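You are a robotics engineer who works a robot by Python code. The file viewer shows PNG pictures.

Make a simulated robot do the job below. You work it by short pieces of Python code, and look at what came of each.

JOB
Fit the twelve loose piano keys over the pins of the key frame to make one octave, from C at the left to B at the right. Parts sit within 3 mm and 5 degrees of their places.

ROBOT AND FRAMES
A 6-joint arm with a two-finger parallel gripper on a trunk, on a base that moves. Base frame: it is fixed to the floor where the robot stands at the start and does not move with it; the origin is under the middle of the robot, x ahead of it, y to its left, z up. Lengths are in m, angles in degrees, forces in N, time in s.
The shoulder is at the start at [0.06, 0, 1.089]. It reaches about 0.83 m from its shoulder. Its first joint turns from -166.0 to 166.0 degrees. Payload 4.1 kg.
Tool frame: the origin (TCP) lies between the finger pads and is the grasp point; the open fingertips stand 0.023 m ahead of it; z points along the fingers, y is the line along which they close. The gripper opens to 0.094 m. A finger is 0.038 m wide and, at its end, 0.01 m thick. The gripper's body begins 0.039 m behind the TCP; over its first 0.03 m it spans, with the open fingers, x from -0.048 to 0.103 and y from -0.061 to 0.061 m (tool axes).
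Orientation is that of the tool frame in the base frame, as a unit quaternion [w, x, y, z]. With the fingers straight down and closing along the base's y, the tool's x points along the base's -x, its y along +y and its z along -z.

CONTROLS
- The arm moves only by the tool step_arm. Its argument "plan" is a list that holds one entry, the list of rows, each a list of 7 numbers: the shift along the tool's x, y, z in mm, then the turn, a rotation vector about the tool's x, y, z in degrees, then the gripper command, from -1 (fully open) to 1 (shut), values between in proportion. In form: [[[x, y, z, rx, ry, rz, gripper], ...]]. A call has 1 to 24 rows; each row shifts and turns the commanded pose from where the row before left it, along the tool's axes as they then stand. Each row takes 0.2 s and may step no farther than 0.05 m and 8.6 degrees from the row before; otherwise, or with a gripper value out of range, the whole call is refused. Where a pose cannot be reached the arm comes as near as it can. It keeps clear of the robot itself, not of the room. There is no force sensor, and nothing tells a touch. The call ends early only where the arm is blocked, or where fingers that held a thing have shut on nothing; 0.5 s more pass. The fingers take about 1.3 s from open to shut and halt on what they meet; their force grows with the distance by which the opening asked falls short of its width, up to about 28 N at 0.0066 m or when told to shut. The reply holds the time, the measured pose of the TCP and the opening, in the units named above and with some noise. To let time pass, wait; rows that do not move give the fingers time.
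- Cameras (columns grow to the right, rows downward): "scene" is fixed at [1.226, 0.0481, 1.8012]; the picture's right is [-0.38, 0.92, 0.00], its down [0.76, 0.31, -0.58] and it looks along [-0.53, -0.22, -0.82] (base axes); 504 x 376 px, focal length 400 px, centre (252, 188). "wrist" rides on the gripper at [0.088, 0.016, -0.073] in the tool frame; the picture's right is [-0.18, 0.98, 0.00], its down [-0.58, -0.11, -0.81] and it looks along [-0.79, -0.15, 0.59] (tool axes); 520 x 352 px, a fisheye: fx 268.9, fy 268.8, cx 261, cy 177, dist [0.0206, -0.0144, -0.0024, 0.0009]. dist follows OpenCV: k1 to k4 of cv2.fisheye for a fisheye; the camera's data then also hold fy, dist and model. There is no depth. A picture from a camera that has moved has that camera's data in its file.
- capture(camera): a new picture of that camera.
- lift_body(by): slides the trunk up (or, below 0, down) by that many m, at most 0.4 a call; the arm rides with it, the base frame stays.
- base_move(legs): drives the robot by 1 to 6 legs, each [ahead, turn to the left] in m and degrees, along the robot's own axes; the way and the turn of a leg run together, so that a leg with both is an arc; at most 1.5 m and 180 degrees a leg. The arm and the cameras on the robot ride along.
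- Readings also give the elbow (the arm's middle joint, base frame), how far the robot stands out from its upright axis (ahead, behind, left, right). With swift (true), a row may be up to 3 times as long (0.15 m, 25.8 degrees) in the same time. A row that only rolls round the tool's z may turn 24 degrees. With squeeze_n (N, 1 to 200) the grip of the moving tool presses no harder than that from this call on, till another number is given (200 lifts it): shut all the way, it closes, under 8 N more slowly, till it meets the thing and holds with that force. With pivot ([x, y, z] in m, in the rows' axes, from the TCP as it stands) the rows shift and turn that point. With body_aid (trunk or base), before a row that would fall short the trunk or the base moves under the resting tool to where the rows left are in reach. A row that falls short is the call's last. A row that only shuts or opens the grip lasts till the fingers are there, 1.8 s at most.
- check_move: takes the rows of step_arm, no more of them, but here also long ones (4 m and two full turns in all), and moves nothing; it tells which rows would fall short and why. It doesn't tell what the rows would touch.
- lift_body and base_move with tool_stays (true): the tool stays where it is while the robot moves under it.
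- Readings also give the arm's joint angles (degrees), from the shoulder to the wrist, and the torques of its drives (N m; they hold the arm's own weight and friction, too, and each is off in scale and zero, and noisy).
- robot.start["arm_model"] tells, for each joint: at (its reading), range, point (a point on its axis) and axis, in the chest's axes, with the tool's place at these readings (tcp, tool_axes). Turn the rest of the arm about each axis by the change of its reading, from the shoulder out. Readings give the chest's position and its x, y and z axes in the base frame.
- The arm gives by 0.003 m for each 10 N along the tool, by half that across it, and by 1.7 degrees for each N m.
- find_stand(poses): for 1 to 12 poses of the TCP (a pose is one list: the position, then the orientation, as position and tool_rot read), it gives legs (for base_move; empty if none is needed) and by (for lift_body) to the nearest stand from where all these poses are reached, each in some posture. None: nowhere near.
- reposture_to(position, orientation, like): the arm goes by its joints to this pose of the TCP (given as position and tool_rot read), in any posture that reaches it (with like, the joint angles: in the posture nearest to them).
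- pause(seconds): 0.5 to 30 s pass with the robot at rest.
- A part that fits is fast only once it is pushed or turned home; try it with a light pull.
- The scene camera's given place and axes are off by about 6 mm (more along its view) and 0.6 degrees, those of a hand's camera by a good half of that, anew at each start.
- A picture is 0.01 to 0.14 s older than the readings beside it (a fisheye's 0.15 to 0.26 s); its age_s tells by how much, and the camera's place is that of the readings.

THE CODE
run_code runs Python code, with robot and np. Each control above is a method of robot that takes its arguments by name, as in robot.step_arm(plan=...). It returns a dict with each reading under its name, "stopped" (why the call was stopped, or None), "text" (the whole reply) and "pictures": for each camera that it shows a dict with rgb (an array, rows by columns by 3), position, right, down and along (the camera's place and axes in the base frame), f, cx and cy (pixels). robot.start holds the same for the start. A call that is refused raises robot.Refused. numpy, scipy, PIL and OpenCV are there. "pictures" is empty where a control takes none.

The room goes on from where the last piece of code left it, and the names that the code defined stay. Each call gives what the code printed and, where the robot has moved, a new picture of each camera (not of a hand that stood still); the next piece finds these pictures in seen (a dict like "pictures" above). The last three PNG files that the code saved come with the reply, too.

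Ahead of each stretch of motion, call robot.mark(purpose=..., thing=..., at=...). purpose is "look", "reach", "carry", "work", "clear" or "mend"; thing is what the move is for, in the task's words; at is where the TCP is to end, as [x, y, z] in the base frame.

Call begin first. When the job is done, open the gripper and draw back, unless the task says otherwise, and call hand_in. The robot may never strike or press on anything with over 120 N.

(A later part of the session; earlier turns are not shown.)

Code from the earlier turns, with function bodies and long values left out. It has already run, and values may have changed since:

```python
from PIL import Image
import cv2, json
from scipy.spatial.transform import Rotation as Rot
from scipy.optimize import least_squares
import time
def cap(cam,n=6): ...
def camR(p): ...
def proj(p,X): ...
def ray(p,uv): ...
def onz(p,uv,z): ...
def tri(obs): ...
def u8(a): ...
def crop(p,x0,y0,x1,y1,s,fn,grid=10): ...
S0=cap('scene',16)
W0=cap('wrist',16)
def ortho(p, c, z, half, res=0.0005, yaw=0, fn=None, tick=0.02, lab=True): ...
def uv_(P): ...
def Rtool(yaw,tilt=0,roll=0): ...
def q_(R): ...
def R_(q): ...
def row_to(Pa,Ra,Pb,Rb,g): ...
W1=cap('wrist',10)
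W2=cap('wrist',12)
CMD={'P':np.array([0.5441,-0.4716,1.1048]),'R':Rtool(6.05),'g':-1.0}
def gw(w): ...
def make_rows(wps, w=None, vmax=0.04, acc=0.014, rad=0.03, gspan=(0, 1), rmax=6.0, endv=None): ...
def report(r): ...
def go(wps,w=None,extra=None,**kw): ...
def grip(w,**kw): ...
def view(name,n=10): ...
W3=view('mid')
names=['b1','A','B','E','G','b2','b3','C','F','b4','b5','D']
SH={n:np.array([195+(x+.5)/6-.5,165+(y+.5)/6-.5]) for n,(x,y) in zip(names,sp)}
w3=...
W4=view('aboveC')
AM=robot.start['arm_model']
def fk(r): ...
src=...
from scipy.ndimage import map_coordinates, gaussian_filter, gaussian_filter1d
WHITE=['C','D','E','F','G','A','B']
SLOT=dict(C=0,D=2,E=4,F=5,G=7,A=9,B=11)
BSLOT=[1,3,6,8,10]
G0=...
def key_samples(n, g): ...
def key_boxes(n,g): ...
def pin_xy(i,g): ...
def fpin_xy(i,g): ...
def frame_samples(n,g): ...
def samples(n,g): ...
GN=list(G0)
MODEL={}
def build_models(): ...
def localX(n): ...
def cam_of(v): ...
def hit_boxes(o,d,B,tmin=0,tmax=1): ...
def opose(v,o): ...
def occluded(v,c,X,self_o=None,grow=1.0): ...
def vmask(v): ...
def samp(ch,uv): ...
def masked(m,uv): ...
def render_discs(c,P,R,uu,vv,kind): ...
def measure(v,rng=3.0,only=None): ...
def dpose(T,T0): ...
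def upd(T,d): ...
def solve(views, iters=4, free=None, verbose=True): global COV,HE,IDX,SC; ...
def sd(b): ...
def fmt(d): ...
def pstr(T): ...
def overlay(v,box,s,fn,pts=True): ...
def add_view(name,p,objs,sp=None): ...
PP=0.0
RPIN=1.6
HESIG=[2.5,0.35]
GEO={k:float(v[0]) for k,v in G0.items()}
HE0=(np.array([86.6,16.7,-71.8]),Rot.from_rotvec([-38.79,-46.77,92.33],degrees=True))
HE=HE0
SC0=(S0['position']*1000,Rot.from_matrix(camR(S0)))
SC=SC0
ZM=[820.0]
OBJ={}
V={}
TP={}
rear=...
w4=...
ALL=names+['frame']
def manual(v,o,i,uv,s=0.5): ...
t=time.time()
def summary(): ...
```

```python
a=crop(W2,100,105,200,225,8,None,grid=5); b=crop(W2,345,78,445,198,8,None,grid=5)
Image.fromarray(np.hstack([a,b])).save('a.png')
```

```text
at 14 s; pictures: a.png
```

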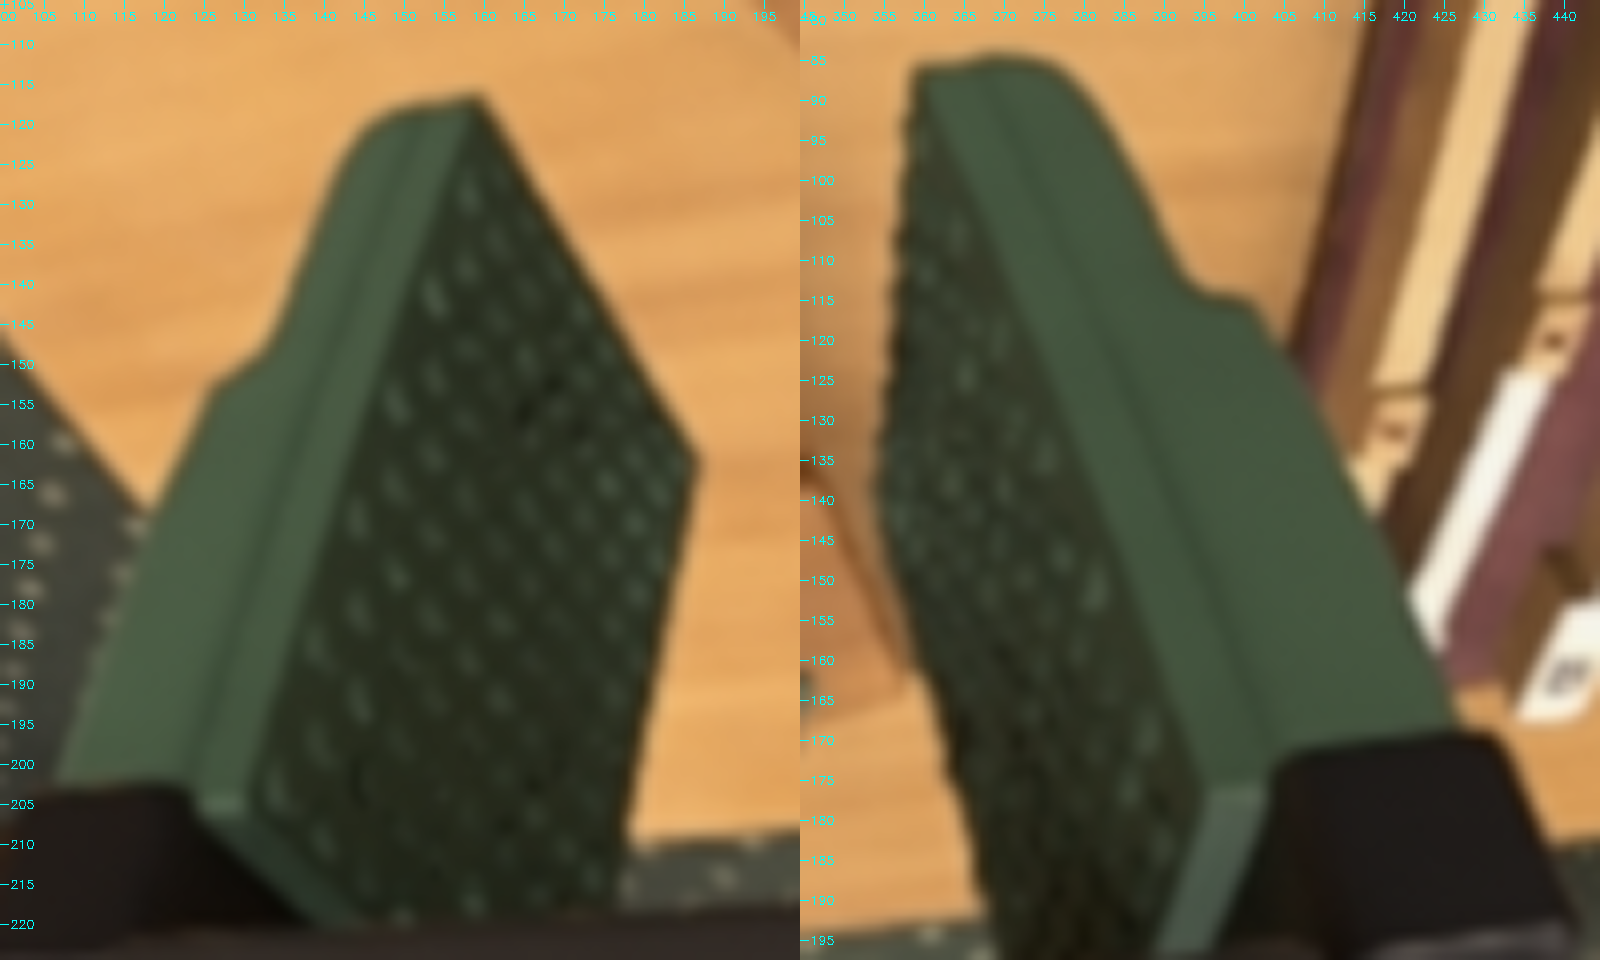

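```python
fl=lambda x,y:(100+(x+.5)/8-.5,105+(y+.5)/8-.5); fr_=lambda x,y:(345+(x-800+.5)/8-.5,78+(y+.5)/8-.5)
FU=np.array([fl(481,90),fl(702,462),fl(243,795),fr_(910,63),fr_(869,492),fr_(1207,787)])
src=src.replace("prior('v:'+t,TP[t]['T'],TP[t]['T0'],0.4,0.05)","prior('v:'+t,TP[t]['T'],TP[t]['T0'],*TP[t].get('sig',(0.5,0.06)))")
src=src.replace("prior('HE',HE,HE0,","prior('HE',HE,HEP,")
exec(src); build_models(); HEP=HE0
TP['W0']['sig']=(2,0.15); TP['W1']['sig']=(1.5,0.1)
for PP in (0.0,-0.5):
    solve(list(V.values()),4)
    for v in V.values(): measure(v,1.5)
    solve(list(V.values()),4); summary()
    for t_ in TP: print(t_,fmt(dpose(TP[t_]['T'],TP[t_]['T0'])))
    def res(x):
        c=cam_of(dict(V['W2'],T=(np.zeros(3),Rot.identity()))); c['position']=x[:3]; a,zt,hw=x[3:6]
        X=[(a,-hw,23),(-a,-hw,23),(a,-hw,zt),(a,hw,23),(-a,hw,23),(a,hw,zt)]
        return np.r_[(proj(c,X)-FU).ravel(),(hw-47)*10]
    f=least_squares(res,np.r_[HE0[0],19,-19,47]); print(PP,f.x.round(2),f.fun.round(2))
c=cam_of(dict(V['W2'],T=(np.zeros(3),Rot.identity()))); c['position']=f.x[:3]
for q in [fr_(1000,50),fr_(1060,62),fr_(1100,110),fr_(1150,200),fr_(1195,288),fr_(1250,300),fr_(1330,430),fr_(1465,728),fl(400,105),fl(350,150),fl(270,345),fl(212,385),fl(55,780)]:
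    d=ray(c,q)[0]; print((c['position']+d*(f.x[3]-c['position'][0])/d[0]).round(1))
```

```text
{'S': (1140, 0.08), 'W0': (158, 0.14), 'W1': (154, 0.18), 'W2': (278, 0.1), 'W3': (563, 0.12), 'W4': (613, 0.1)}
{'S': (1143, 0.08), 'W0': (158, 0.15), 'W1': (153, 0.18), 'W2': (278, 0.1), 'W3': (560, 0.13), 'W4': (613, 0.1)}
HE [1.33, -0.49, 0.49, 0.1, 0.08, 0.4] [2.33 2.33 2.31 0.04 0.06 0.08] 
SC [12.49, 0.84, 3.82, 0.24, 0.49, -0.48] zmat [np.float64(820.3080587137101)] [2.37] 
frame [788.52, -459.03, 848.24] ypr [24.82, -0.0, -0.0] [2.31 2.28 2.37 0.02 0.02 0.1 ]
w=12.88(0.08) h=19.77(0.17) hb=24.87(0.18) bl=11.07(0.14) hw=21.32(0.20) ww=12.92(0.10) Lw=202.48(0.42) Lk=181.59(0.46) xh=110.39(0.31) xe=160.69(0.42) wh=22.92(0.15) xk0=33.45(0.18) xk0t=33.06(0.45) xk1=123.06(1.22) hk=33.37(0.30) wk=9.99(0.28) p=13.87(0.03) dxb=21.04(0.16) hp=33.00(3.00) rw=6.00(1.00) xfw=136.87(0.40) xfb=84.92(0.39) zf=-8.61(0.31) rf=9.00(1.00) hf=18.00(4.00) bx0=-195.02(0.40) bx1=-169.12(0.38) by=90.15(0.36) bz=-0.56(0.43) ebw=0.33(0.03) ebs=0.31(0.02)
W0 [-2.41, 0.35, 1.19, 0.15, 0.0, 0.12]
W1 [-3.15, -1.14, 1.07, -0.1, -0.05, -0.16]
W2 [0.79, -0.25, -0.54, -0.06, 0.03, -0.04]
W3 [-0.58, 0.98, -0.35, 0.04, 0.04, 0.05]
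W4 [0.23, -0.63, 0.68, 0.02, -0.05, 0.01]
0.0 [ 88.34  17.36 -73.98  17.86 -26.81  47.  ] [-0.01 -0.05 -0.16 -1.1   0.    0.05  0.22 -0.46  1.06  1.12 -0.76  0.22 -0.  ]
{'S': (1143, 0.08), 'W0': (158, 0.14), 'W1': (153, 0.19), 'W2': (278, 0.1), 'W3': (560, 0.12), 'W4': (613, 0.1)}
{'S': (1141, 0.08), 'W0': (158, 0.14), 'W1': (153, 0.18), 'W2': (278, 0.1), 'W3': (560, 0.12), 'W4': (612, 0.1)}
HE [1.28, -0.49, 0.56, 0.17, 0.17, 0.46] [2.33 2.33 2.31 0.04 0.06 0.08] 
SC [12.78, 0.41, 4.4, 0.19, 0.53, -0.44] zmat [np.float64(820.3458501282571)] [2.37] 
frame [789.0, -458.99, 848.44] ypr [24.89, -0.0, -0.0] [2.31 2.28 2.37 0.02 0.02 0.1 ]
w=12.87(0.08) h=19.77(0.17) hb=24.87(0.18) bl=11.07(0.14) hw=21.34(0.20) ww=12.91(0.10) Lw=202.39(0.41) Lk=181.52(0.46) xh=110.42(0.31) xe=160.72(0.42) wh=22.91(0.15) xk0=33.43(0.18) xk0t=33.05(0.45) xk1=123.06(1.22) hk=33.35(0.30) wk=9.99(0.28) p=13.89(0.03) dxb=21.19(0.16) hp=33.00(3.00) rw=6.00(1.00) xfw=136.33(0.42) xfb=84.48(0.39) zf=-8.34(0.32) rf=9.00(1.00) hf=18.00(4.00) bx0=-195.11(0.40) bx1=-169.22(0.38) by=90.26(0.36) bz=-0.80(0.43) ebw=0.33(0.03) ebs=0.31(0.02)
W0 [-2.56, 0.43, 1.19, 0.14, 0.01, 0.11]
W1 [-3.21, -1.23, 1.27, -0.12, -0.05, -0.15]
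W2 [0.84, -0.23, -0.45, -0.08, 0.02, -0.02]
W3 [-0.61, 1.02, -0.4, 0.04, 0.04, 0.04]
W4 [0.23, -0.69, 0.6, 0.05, -0.05, 0.0]
-0.5 [ 88.38  17.36 -73.9   17.86 -26.78  47.  ] [ 0.   -0.1  -0.17 -1.15 -0.02 -0.06  0.25 -0.42  1.07  1.16 -0.78  0.31  0.  ]
[17.9 52.2 23.3]
[17.9 55.3 21.7]
[17.9 56.1 17.1]
[17.9 56.3  9.3]
[17.9 56.4  2.4]
[17.9 58.9  1.2]
[17.9 59.7 -7.9]
[ 17.9  59.8 -25.4]
[ 17.9 -53.1  23.3]
[ 17.9 -55.7  19.9]
[ 17.9 -55.7   3.6]
[ 17.9 -59.1   1.2]
[ 17.9 -60.1 -24.9]
at 14 s; pictures: none, as the robot has not moved
```

```python
HEP=(np.array([88.35,17.36,-73.9]),HE0[1]); HESIG=[0.4,0.35]
solve(list(V.values()),4); summary()
for n in names: print(n,pstr(OBJ[n]['T']))
def yaw_of(R): return R.as_euler('ZYX',degrees=True)[0]
def kpose(n,x,z,y=0):
    P,R=OBJ[n]['T']; return (P+R.apply([x,y,z]))/1000,Rtool(yaw_of(R))
def fpose(i,x,z):
    P,R=OBJ['frame']['T']; return (P+R.apply(np.r_[pin_xy(i,GEO),0]+[x,0,z]))/1000,Rtool(yaw_of(R))
SHO=np.array([0.2233+0.06*0.9944,-0.2141+0.06*0.1055,1.0895])
def reach(P): return round(float(np.linalg.norm(P+[0,0,0.177]-SHO)),3)
print('reach C place',[reach(fpose(0,x,29)[0]) for x in (10,20,32)],'D pick',reach(kpose('D',10,29)[0]),'b5',reach(kpose('b5',52,46)[0]),'b4',reach(kpose('b4',52,46)[0]),'C#',reach(fpose(1,52,46)[0]),'F',reach(kpose('F',32,38)[0]))
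Pg,Rg=kpose('C',10,30)
robot.mark(purpose='reach',thing='piano key C',at=Pg.round(4).tolist())
r=go([(Pg+[0,0,0.04],Rg),(Pg,Rg)],w=0.028,vmax=0.014,acc=0.008,endv=0.005)
p=view('C_pre'); v=add_view('C_pre',p,ALL)
for rng in (3,1.5):
    measure(v,rng); solve(list(V.values()),3)
def rel(o,v):
    P,R=opose(v,o); Pt,Rt=v['T']; Rf=Rt*Rtool(0).inv()
    return 'key in hand(level axes): %s rpy %s'%(Rf.inv().apply(P-Pt).round(2),(Rf.inv()*R).as_rotvec(degrees=True).round(2))
print(rel('C',v), 'vis-cmd',fmt(dpose(v['T'],(CMD['P']*1000,CMD['R']))))
overlay(v,(0,0,520,230),3,'a.png')
```

```text
{'S': (1141, 0.08), 'W0': (158, 0.14), 'W1': (153, 0.18), 'W2': (278, 0.1), 'W3': (560, 0.12), 'W4': (612, 0.1)}
HE [1.78, 0.64, -2.08, 0.17, 0.17, 0.47] [0.4  0.4  0.4  0.04 0.06 0.08] 
SC [12.53, 1.43, 6.96, 0.19, 0.54, -0.45] zmat [np.float64(822.960375086593)] [0.63] 
frame [788.41, -457.92, 851.05] ypr [24.88, -0.0, -0.0] [0.77 0.7  0.63 0.02 0.02 0.09]
w=12.87(0.08) h=19.77(0.17) hb=24.87(0.18) bl=11.07(0.14) hw=21.34(0.20) ww=12.91(0.10) Lw=202.42(0.41) Lk=181.55(0.45) xh=110.43(0.31) xe=160.72(0.42) wh=22.91(0.15) xk0=33.43(0.18) xk0t=33.06(0.45) xk1=123.07(1.22) hk=33.35(0.30) wk=9.99(0.28) p=13.89(0.03) dxb=21.19(0.16) hp=33.00(3.00) rw=6.00(1.00) xfw=136.34(0.42) xfb=84.49(0.39) zf=-8.35(0.32) rf=9.00(1.00) hf=18.00(4.00) bx0=-195.13(0.40) bx1=-169.24(0.37) by=90.26(0.36) bz=-0.80(0.43) ebw=0.33(0.03) ebs=0.31(0.02)
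b1 [784.14, -198.38, 822.96] ypr [5.38, 0.0, 0.0]
A [754.25, -164.52, 822.96] ypr [2.44, -0.01, -0.0]
B [742.31, -105.39, 822.95] ypr [5.23, -0.01, -0.0]
E [738.54, -66.0, 822.97] ypr [5.2, 0.01, 0.0]
G [736.03, -41.89, 822.96] ypr [5.21, 0.0, -0.0]
b2 [749.48, -1.38, 822.96] ypr [5.25, 0.0, -0.0]
b3 [725.36, 44.45, 822.97] ypr [4.91, 0.0, 0.0]
C [721.74, 91.82, 822.96] ypr [-0.86, -0.0, -0.0]
F [716.47, 170.81, 822.96] ypr [5.28, 0.0, -0.0]
b4 [720.47, 206.8, 822.96] ypr [5.3, -0.0, -0.0]
b5 [705.18, 227.63, 822.96] ypr [4.52, 0.0, 0.0]
D [708.87, 254.48, 822.96] ypr [5.24, 0.0, -0.0]
reach C place [0.632, 0.638, 0.645] D pick 0.639 b5 0.648 b4 0.646 C# 0.632 F 0.604
t 16.1 pos [0.7333, 0.0933, 0.8516] dP [ 1.6  1.6 -1.4] dR [-0.34  0.23 -0.17] gap 0.0274 stopped None 
   q [-27.6, 54.9, 0.0, 79.5, -0.1, 45.8, 34.7] tq [0.37, -17.6, -0.1, -4.8, 0.1, -0.1, -0.01] chest [0.2233, -0.214, 1.0895]
{'S': (1141, 0.08), 'W0': (158, 0.14), 'W1': (153, 0.18), 'W2': (278, 0.1), 'W3': (560, 0.12), 'W4': (612, 0.14), 'C_pre': (147, 0.35)}
{'S': (1141, 0.08), 'W0': (158, 0.13), 'W1': (153, 0.19), 'W2': (278, 0.1), 'W3': (560, 0.12), 'W4': (612, 0.11), 'C_pre': (158, 0.18)}
key in hand(level axes): [-12.73  -3.26 -27.64] rpy [ 0.18 -0.16  0.05] vis-cmd [2.41, 2.24, -1.44, -0.17, 0.16, -0.07]
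at 16 s; pictures: scene, wrist, a.png
```

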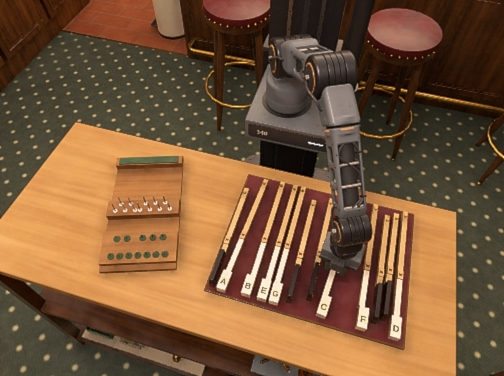

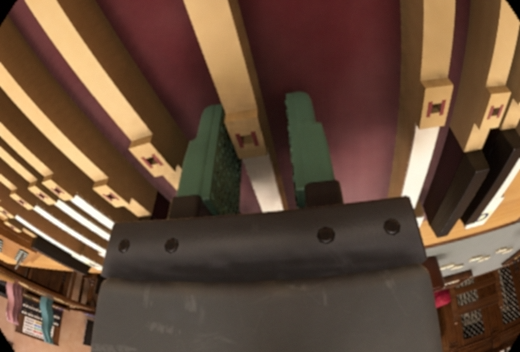

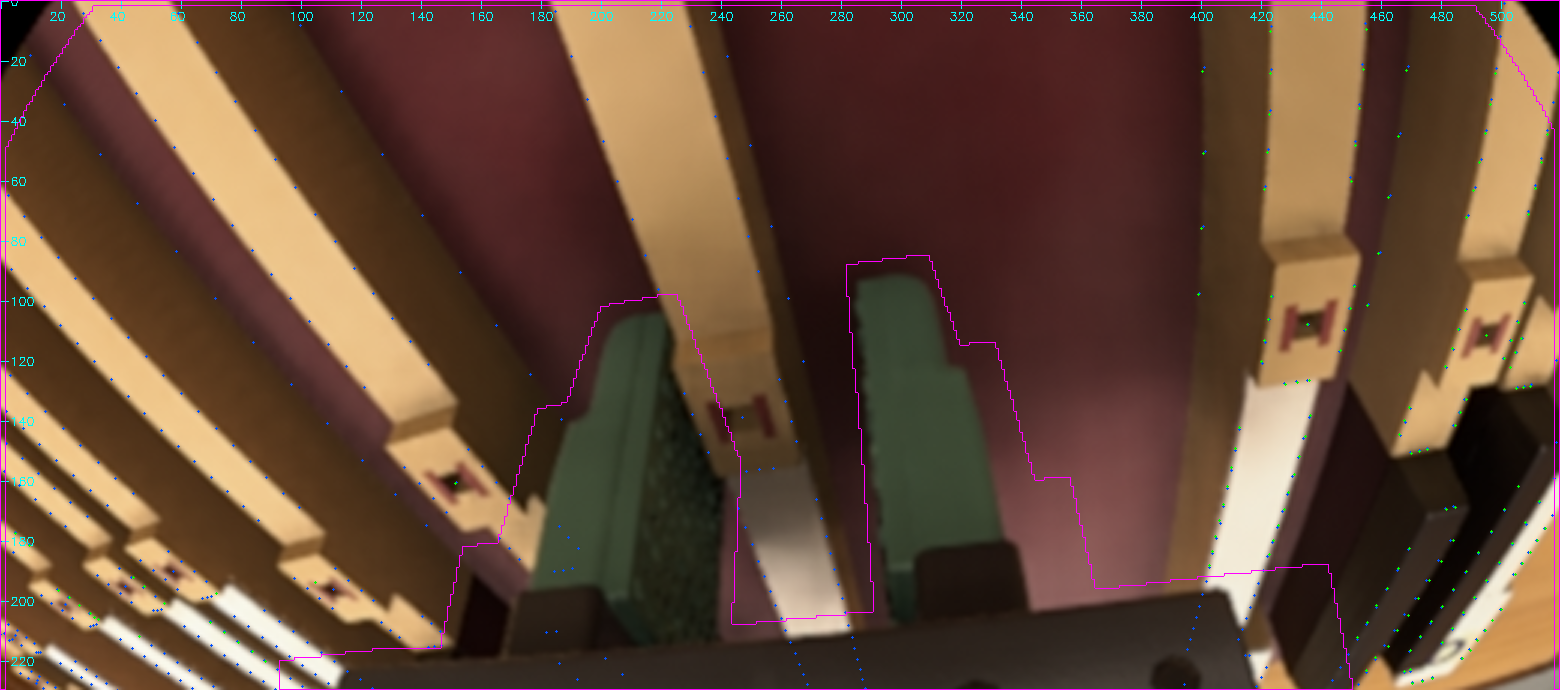

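```python
def track(v,rngs=(8,4,2,1.5),free=None,extra=()):
    for rng in rngs:
        sk=v.get('skip',()); 
        if rng>3: v['skip']=tuple(sk)+('bot','dark')
        measure(v,rng); v['skip']=sk
        for e in extra: measure(e,min(rng,2))
        solve([v,*extra],3,free=free or {'v:'+v['tn']},verbose=rng==rngs[-1])
track(v); solve(list(V.values()),3); measure(v,1.5); solve(list(V.values()),3); summary()
print(rel('C',v), 'vis-cmd',fmt(dpose(v['T'],(CMD['P']*1000,CMD['R']))))
for t_ in TP: print(t_,fmt(dpose(TP[t_]['T'],TP[t_]['T0'])))
overlay(v,(0,0,520,230),3,'a.png')
```

```text
{'C_pre': (341, 0.17)}
{'S': (1141, 0.08), 'W0': (158, 0.12), 'W1': (153, 0.17), 'W2': (278, 0.11), 'W3': (560, 0.12), 'W4': (612, 0.1), 'C_pre': (341, 0.12)}
{'S': (1141, 0.08), 'W0': (158, 0.12), 'W1': (153, 0.18), 'W2': (278, 0.11), 'W3': (560, 0.12), 'W4': (612, 0.1), 'C_pre': (341, 0.12)}
HE [1.79, 0.65, -2.08, 0.13, 0.16, 0.48] [0.4  0.4  0.4  0.03 0.05 0.07] 
SC [11.53, 0.13, 4.75, 0.2, 0.6, -0.48] zmat [np.float64(823.788086695195)] [0.55] 
frame [787.56, -457.43, 851.99] ypr [24.88, -0.0, -0.0] [0.72 0.65 0.58 0.02 0.02 0.09]
w=12.75(0.05) h=20.00(0.11) hb=25.08(0.12) bl=11.07(0.11) hw=21.69(0.14) ww=12.72(0.07) Lw=201.91(0.38) Lk=181.06(0.43) xh=110.16(0.29) xe=160.03(0.37) wh=22.74(0.14) xk0=33.32(0.14) xk0t=33.15(0.37) xk1=122.49(0.99) hk=33.44(0.18) wk=10.10(0.23) p=13.85(0.02) dxb=21.15(0.16) hp=33.00(3.00) rw=6.00(1.00) xfw=135.99(0.41) xfb=84.26(0.39) zf=-8.30(0.31) rf=9.00(1.00) hf=18.00(4.00) bx0=-194.60(0.38) bx1=-168.78(0.36) by=89.99(0.35) bz=-0.86(0.42) ebw=0.37(0.02) ebs=0.33(0.02)
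key in hand(level axes): [-12.72  -3.3  -27.72] rpy [ 0.13 -0.18  0.09] vis-cmd [2.39, 2.23, -1.5, -0.13, 0.19, -0.1]
W0 [-1.99, 0.44, 1.0, 0.11, -0.01, 0.1]
W1 [-2.94, -0.79, 1.17, -0.14, -0.06, -0.15]
W2 [0.87, 0.04, -0.5, -0.08, 0.02, -0.01]
W3 [-0.79, 0.55, -0.1, 0.01, 0.03, 0.03]
W4 [-0.01, -1.83, 1.18, 0.0, -0.05, -0.02]
C_pre [0.32, 1.31, -0.8, 0.1, 0.0, 0.02]
at 16 s; pictures: a.png
```

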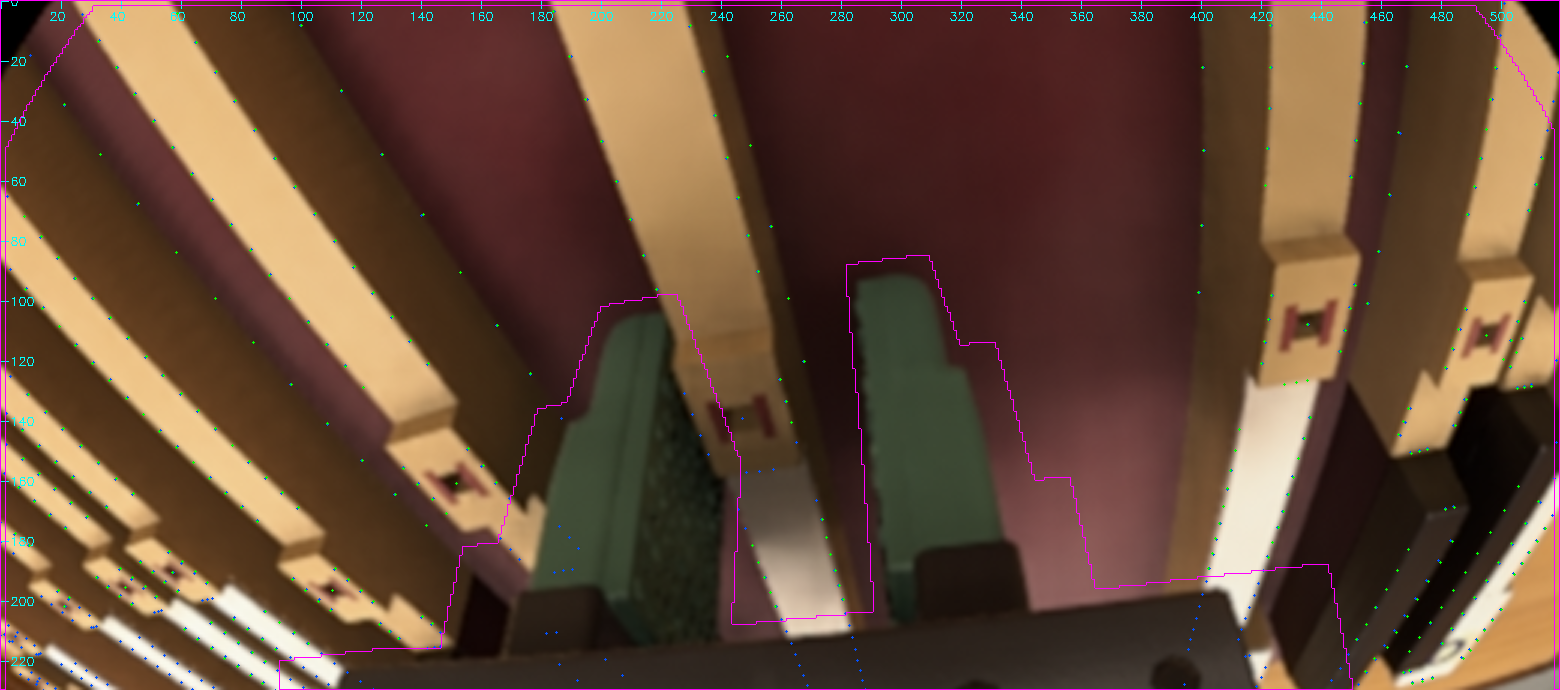

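```python
def close_with(dP,R=None):
    P=CMD['P']+np.array(dP)/1000; R=R or CMD['R']
    rows=[row_to(CMD['P'],CMD['R'],P,R,CMD['g'])] if np.abs(dP).max()>0 else []
    r=robot.step_arm(plan=[rows+[[0,0,0,0,0,0,1.0]]]); CMD.update(P=P,R=R,g=1.0); report(r); return r
close_with([0,-3.3,0])
p=view('C_grip',16); v=add_view('C_grip',p,[n for n in ALL if n!='C']); v['occ']=['C']; v['gap']=12.8
track(v)
print(rel('C',v), 'vis-cmd',fmt(dpose(v['T'],(CMD['P']*1000,CMD['R']))),'vis-read',fmt(dpose(v['T'],TP['C_grip']['T0'])))
overlay(dict(v,objs=ALL),(0,0,520,230),3,'a.png')
q=dict(p); q['rgb']=255*(p['rgb']/255)**0.6; crop(q,190,70,320,220,8,'b.png');
```

```text
t 17.0 pos [0.7325, 0.0892, 0.8533] dP [0.8 0.8 0.3] dR [-0.34  0.23 -0.17] gap 0.0124 stopped None 
   q [-27.4, 54.5, 0.0, 80.3, -0.1, 45.4, 34.5] tq [0.04, -17.7, -0.1, -4.8, 0.07, -0.03, 0.03] chest [0.2232, -0.2141, 1.0895]
{'C_grip': (306, 0.12)}
key in hand(level axes): [-12.2    0.12 -26.7 ] rpy [ 0.12 -0.16  0.08] vis-cmd [1.8, 2.11, -2.51, -0.12, 0.16, -0.09] vis-read [1.1, 1.91, -2.41, 0.2, -0.0, 0.01]
at 17 s; pictures: scene, wrist, a.png, b.png
```

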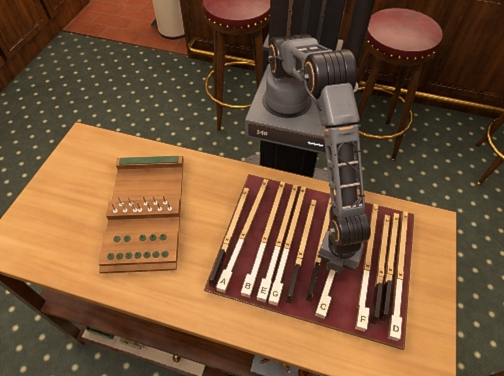

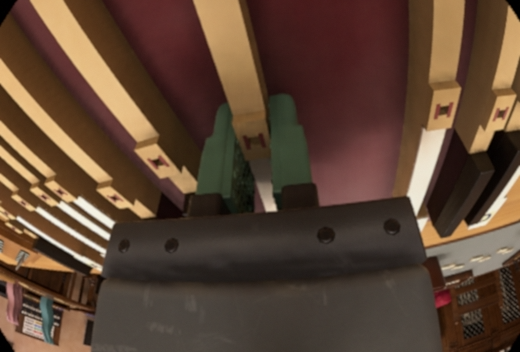

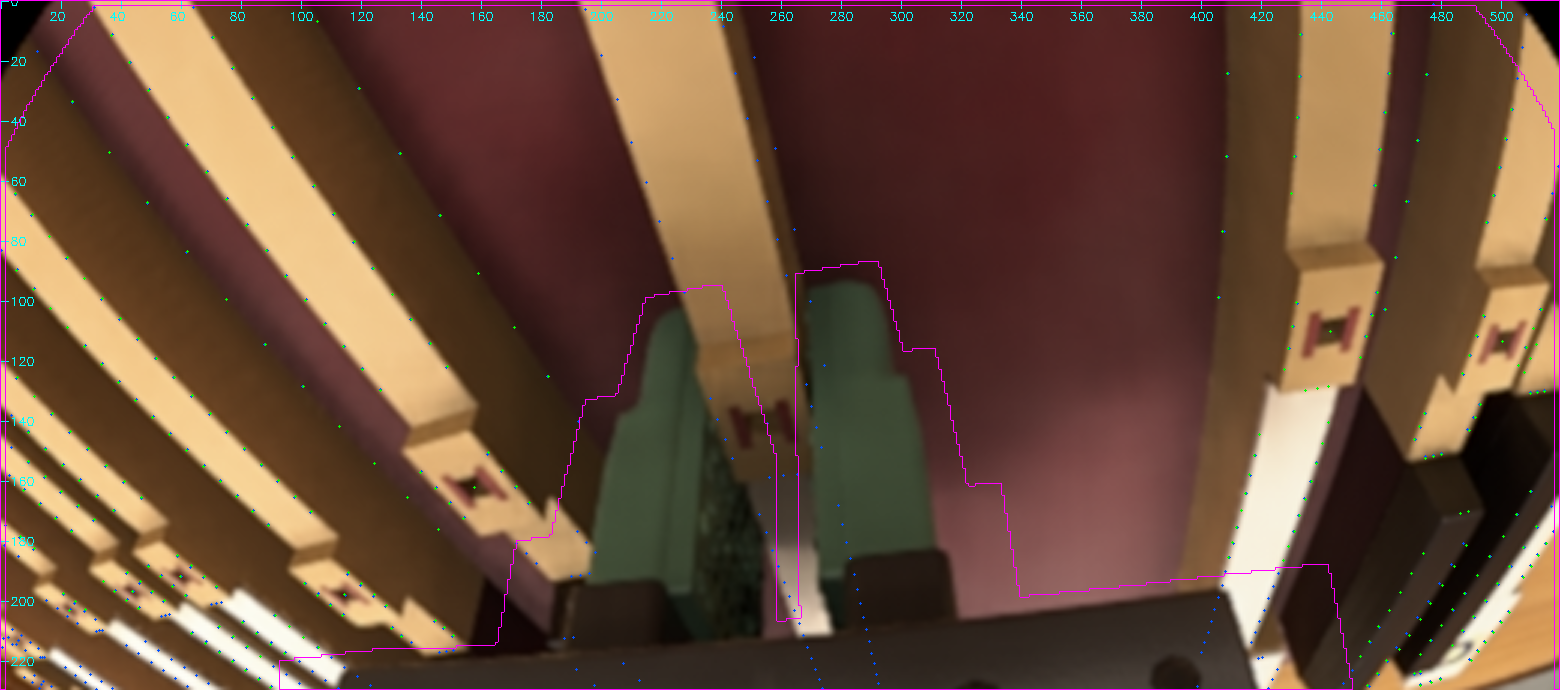

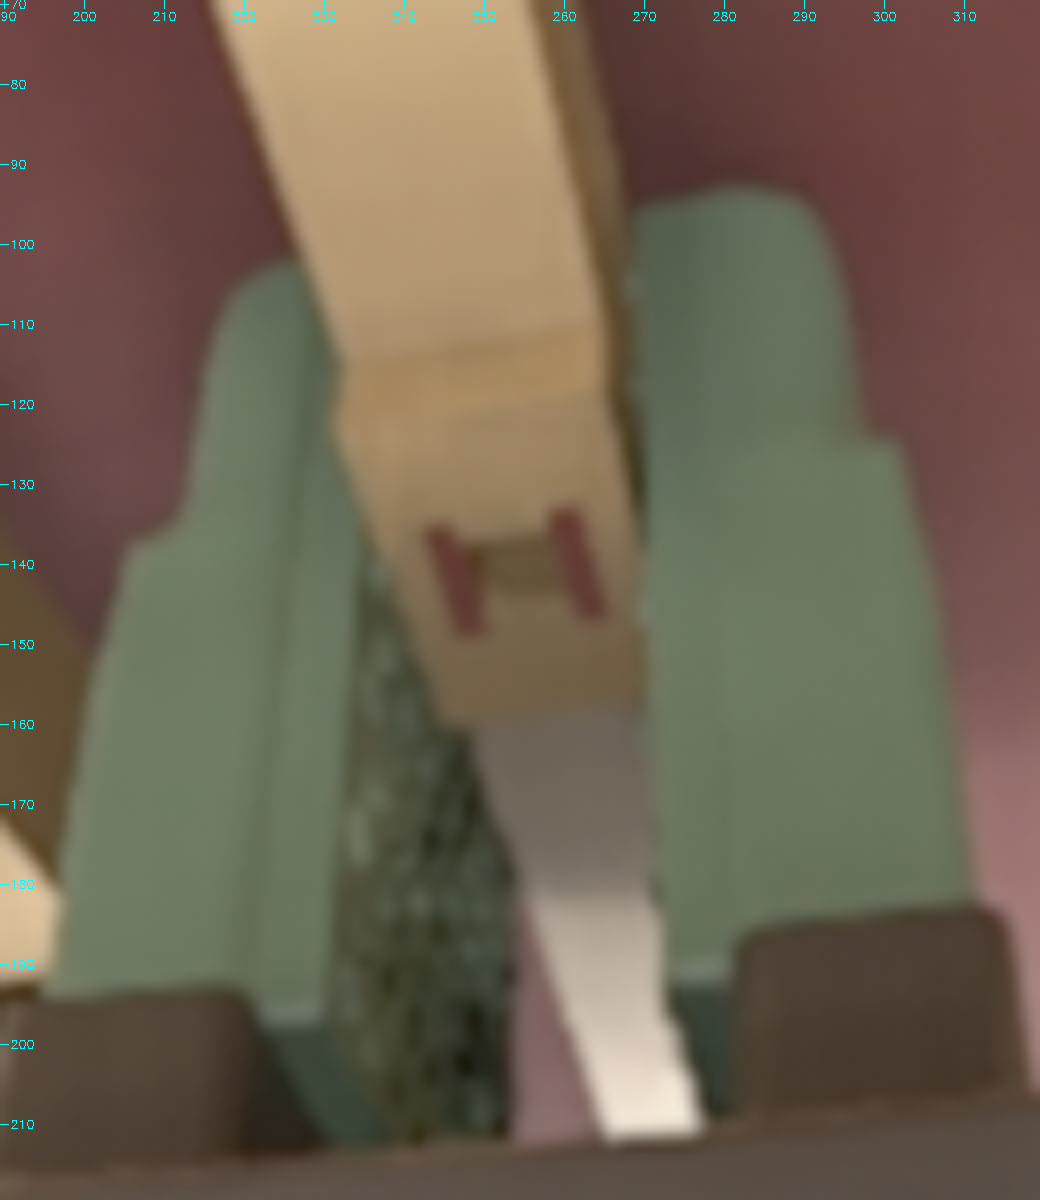

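```python
src=src.replace("def vmask(v):\n    if 'mask' in v: return v['mask']","def vmask(v,held=False):\n    mk='maskh' if held else 'mask'\n    if mk in v: return v[mk]")
src=src.replace("        for s in (1,-1):\n            for pts in","        for s in ((1,) if held else (1,-1)):\n            if held: w+=1.5\n            for pts in")
src=src.replace("v['mask']=m; return m","v[mk]=m; return m")
src=src.replace("n=OBJ[o]['n']; M=MODEL[n]; P,R=opose(v,o); X=P+R.apply(localX(n))\n        front","n=OBJ[o]['n']; M=MODEL[n]; P,R=opose(v,o); X=P+R.apply(localX(n)); m=vmask(v,bool(OBJ[o].get('held')) or o==v.get('between'))\n        front")
src=src.replace("val=samp(CH['g'],q); hi=","val=samp(CH['g'] if sc[i]<1.8 else CH['nred'],q); hi=")
src=src.replace("red=im[...,0],g=im[...,1])","red=im[...,0],g=im[...,1],nred=(im[...,1]-im[...,0])/(im[...,1]+im[...,0]+10))")
src=src.replace("if masked(m,q).any(): good=False;break","if masked(m,q[np.hypot(xx/6,yy/4.5).ravel()<0.9]).any(): good=False;break")
src=src.replace("if k in('lum','lumn') and (OBJ[o].get('held') or OBJ[o].get('placed')): thr=6","if k in('lum','lumn','blue','blue+') and (OBJ[o].get('held') or OBJ[o].get('placed') or o==v.get('between')): thr=4")
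src=src.replace("*TP[t].get('sig',(0.5,0.06))","*TP[t].get('sig',(1.2,0.1))")
exec(src); build_models()
for v_ in V.values(): v_.pop('mask',None)
V['C_pre']['between']='C'
for v_ in V.values(): measure(v_,1.5)
solve(list(V.values()),3)
def attach(n,v):
    P,R=OBJ[n]['T']; Pt,Rt=v['T']; T=(Rt.inv().apply(P-Pt),Rt.inv()*R)
    OBJ[n+'h']=dict(n=n,T=T,held=True,prior=(T,[0.5,1.0,0.5],[0.3,0.5,0.5]),skip=('bot',))
def inhand(o):
    P,R=OBJ[o]['T']; return '%s %s rpy %s'%(o,Rtool(0).apply(P).round(2),(Rtool(0)*R).as_rotvec(degrees=True).round(2))
v=V['C_grip']; attach('C',v); print(inhand('Ch')); v['objs'].append('Ch'); v['occ']=[]
track(v,(2,1.5),free={'v:C_grip','o:Ch'}); print(inhand('Ch'),len(v['obs']['Ch']))
MAT=[n for n in names if n!='C']
def tool_for(o,i,z,dx=0,dy=0):
    # tool pose (m) that puts the held key's hole over pin i, its underside z mm over the washer
    Pf,Rf=OBJ['frame']['T']; Pk=Pf+Rf.apply(np.r_[pin_xy(i,GEO),0]+[dx,dy,z]); Ph,Rh=OBJ[o]['T']
    Rt=Rf*Rh.inv(); return (Pk-Rt.apply(Ph))/1000,Rt
Ph,Rh=tool_for('Ch',0,48); print(Ph,reach(Ph))
robot.mark(purpose='carry',thing='piano key C',at=tool_for('Ch',0,0)[0].round(4).tolist())
Pl=np.r_[CMD['P'][:2],0.935]; f=0.66; Pm=Pl+(np.r_[Ph[:2],0.935]-Pl)*f
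r=go([(Pl,CMD['R']),(Pm,Rtool(18))],rad=0.04,acc=0.012)
p=view('C_mid',12); sp=cap('scene',3); v=add_view('C_mid',p,MAT+['frame','Ch'],sp)
crop(p,0,0,520,230,3,'a.png',grid=20);
overlay(v,(0,0,520,230),3,'b.png')
```

```text
{'S': (1141, 0.08), 'W0': (155, 0.13), 'W1': (157, 0.17), 'W2': (282, 0.12), 'W3': (561, 0.12), 'W4': (614, 0.1), 'C_pre': (354, 0.11), 'C_grip': (307, 0.09)}
Ch [-12.42   0.36 -26.44] rpy [ 0.13 -0.16  0.19]
{'C_grip': (336, 0.1)}
Ch [-12.37  -0.12 -26.42] rpy [ 0.16 -0.15 -0.01] 28
[ 0.83064805 -0.51955144  0.92725013] 0.63
t 20.5 pos [0.7984, -0.313, 0.9334] dP [ 1.4 -0.1 -1.6] dR [ 0.24 -0.08  0.19] gap 0.0124 stopped None 
   q [17.7, 43.1, 0.0, 85.4, 0.1, 51.5, -29.8] tq [-0.34, -17.08, -0.5, -5.1, -0.13, -0.06, 0.08] chest [0.2234, -0.2142, 1.0895]
at 20 s; pictures: scene, wrist, a.png, b.png
```

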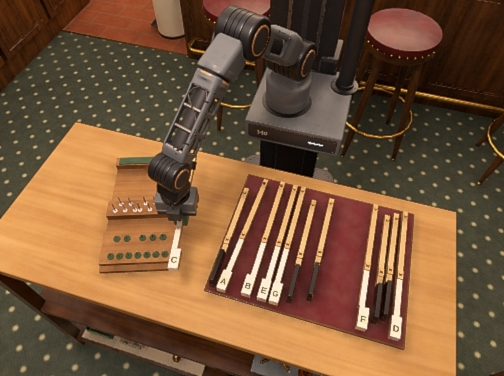

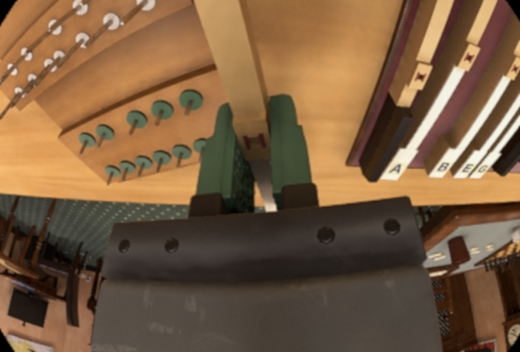

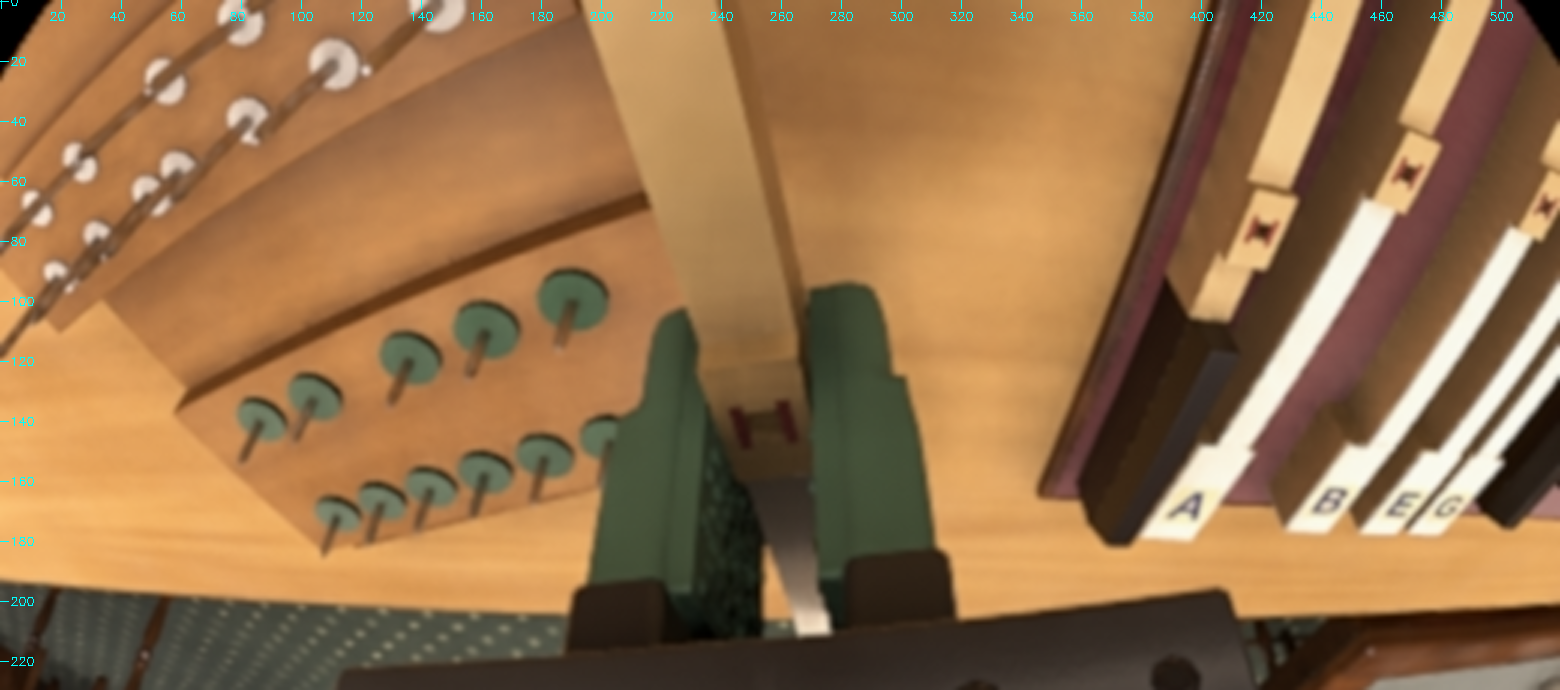

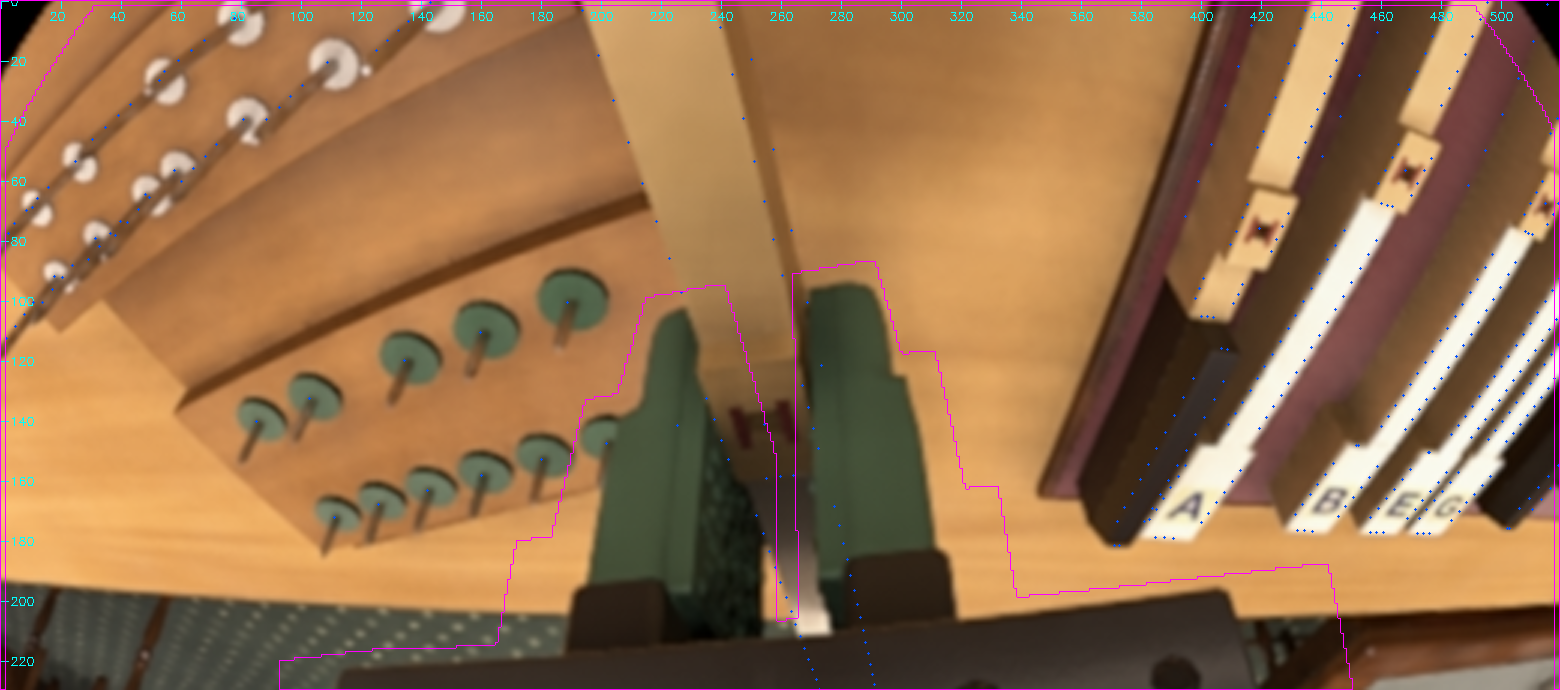

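```python
v=V['C_mid']; v['objs'].remove('Ch'); v['occ']=['Ch']
sv=V['s_C_mid']; sv['objs']=['Ch']
track(v,(4,2,1.5)); solve([x for x in V.values() if 'obs' in x],3); measure(v,1.5); measure(sv,2); solve(list(V.values()),3); summary()
print(inhand('Ch'),'vis-cmd',fmt(dpose(v['T'],(CMD['P']*1000,CMD['R']))))
for t_ in TP: print(t_,fmt(dpose(TP[t_]['T'],TP[t_]['T0'])))
def frame_overlay(v,box,s,fn,gamma=1):
    x0,y0,x1,y1=box; q=dict(v['pic']); q['rgb']=255*(q['rgb']/255)**gamma; im=crop(q,x0,y0,x1,y1,s,None,grid=20); c=cam_of(v); P,R=OBJ['frame']['T']
    f=lambda X:np.round((proj(c,P+R.apply(X))-[x0,y0]+.5)*s-.5).astype(np.int32)
    a=np.linspace(0,6.283,25)[:-1]; ring=np.c_[np.cos(a),np.sin(a),0*a]
    for i in range(12):
        for X in (np.r_[pin_xy(i,GEO),0]+ring*GEO['rw'],np.r_[fpin_xy(i,GEO),GEO['zf']]+ring*GEO['rf'],np.r_[pin_xy(i,GEO),GEO['hp']]+ring[::3]*RPIN,np.r_[fpin_xy(i,GEO),GEO['zf']+GEO['hf']]+ring[::3]*RPIN):
            for q in f(X): cv2.circle(im,(int(q[0]),int(q[1])),1,(0,60,255),-1)
    if fn: Image.fromarray(im).save(fn)
    return im
frame_overlay(v,(0,0,220,190),6,'a.png'); overlay(sv,(130,150,230,290),8,'b.png')
```

```text
{'C_mid': (327, 0.14)}
{'W0': (155, 0.12), 'W1': (157, 0.17), 'W2': (282, 0.13), 'W3': (561, 0.12), 'W4': (614, 0.1), 'C_pre': (354, 0.11), 'C_grip': (336, 0.1), 'C_mid': (327, 0.1)}
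{'W1': (157, 0.17), 'W2': (282, 0.13), 'W3': (561, 0.13), 'W4': (614, 0.1), 'C_pre': (354, 0.1), 'C_grip': (336, 0.1), 'C_mid': (327, 0.1), 's_C_mid': (34, 0.36)}
HE [1.86, 0.73, -2.13, 0.13, 0.12, 0.32] [0.34 0.37 0.33 0.04 0.05 0.1 ] 
SC [7.27, 4.41, 1.78, 0.04, 0.55, -0.28] zmat [np.float64(824.7133444524804)] [0.65] 
frame [787.64, -455.8, 853.31] ypr [25.0, -0.0, -0.0] [0.85 0.83 0.65 0.02 0.02 0.1 ]
w=12.65(0.04) h=20.02(0.09) hb=25.07(0.10) bl=11.11(0.08) hw=21.74(0.11) ww=12.58(0.06) Lw=201.00(0.43) Lk=180.19(0.43) xh=109.73(0.28) xe=159.55(0.34) wh=22.61(0.12) xk0=33.19(0.12) xk0t=33.07(0.30) xk1=121.71(0.87) hk=33.42(0.15) wk=10.18(0.18) p=13.78(0.03) dxb=21.00(0.09) hp=33.00(3.00) rw=6.00(1.00) xfw=135.24(0.31) xfb=83.98(0.22) zf=-8.54(0.19) rf=9.00(1.00) hf=18.00(4.00) bx0=-193.69(0.43) bx1=-167.99(0.40) by=89.64(0.37) bz=-0.90(0.41) ebw=0.39(0.02) ebs=0.34(0.01)
Ch [-12.32  -0.15 -26.5 ] rpy [ 0.07 -0.01 -0.15] vis-cmd [0.46, -2.04, -0.84, 0.13, -0.09, 0.09]
W0 [-0.56, 0.38, 0.92, 0.05, -0.02, 0.07]
W1 [-1.07, -0.11, 1.14, -0.16, -0.03, -0.16]
W2 [2.75, 0.89, -0.5, -0.1, 0.11, -0.03]
W3 [-0.84, 0.78, -0.02, -0.05, 0.01, 0.03]
W4 [-0.66, -2.57, 1.28, -0.02, -0.06, 0.02]
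C_pre [-0.41, 0.57, -0.32, 0.09, 0.01, 0.06]
C_grip [0.41, 1.18, -1.93, 0.2, 0.0, 0.05]
C_mid [-0.58, -1.05, 0.35, -0.0, -0.06, -0.04]
at 20 s; pictures: a.png, b.png
```

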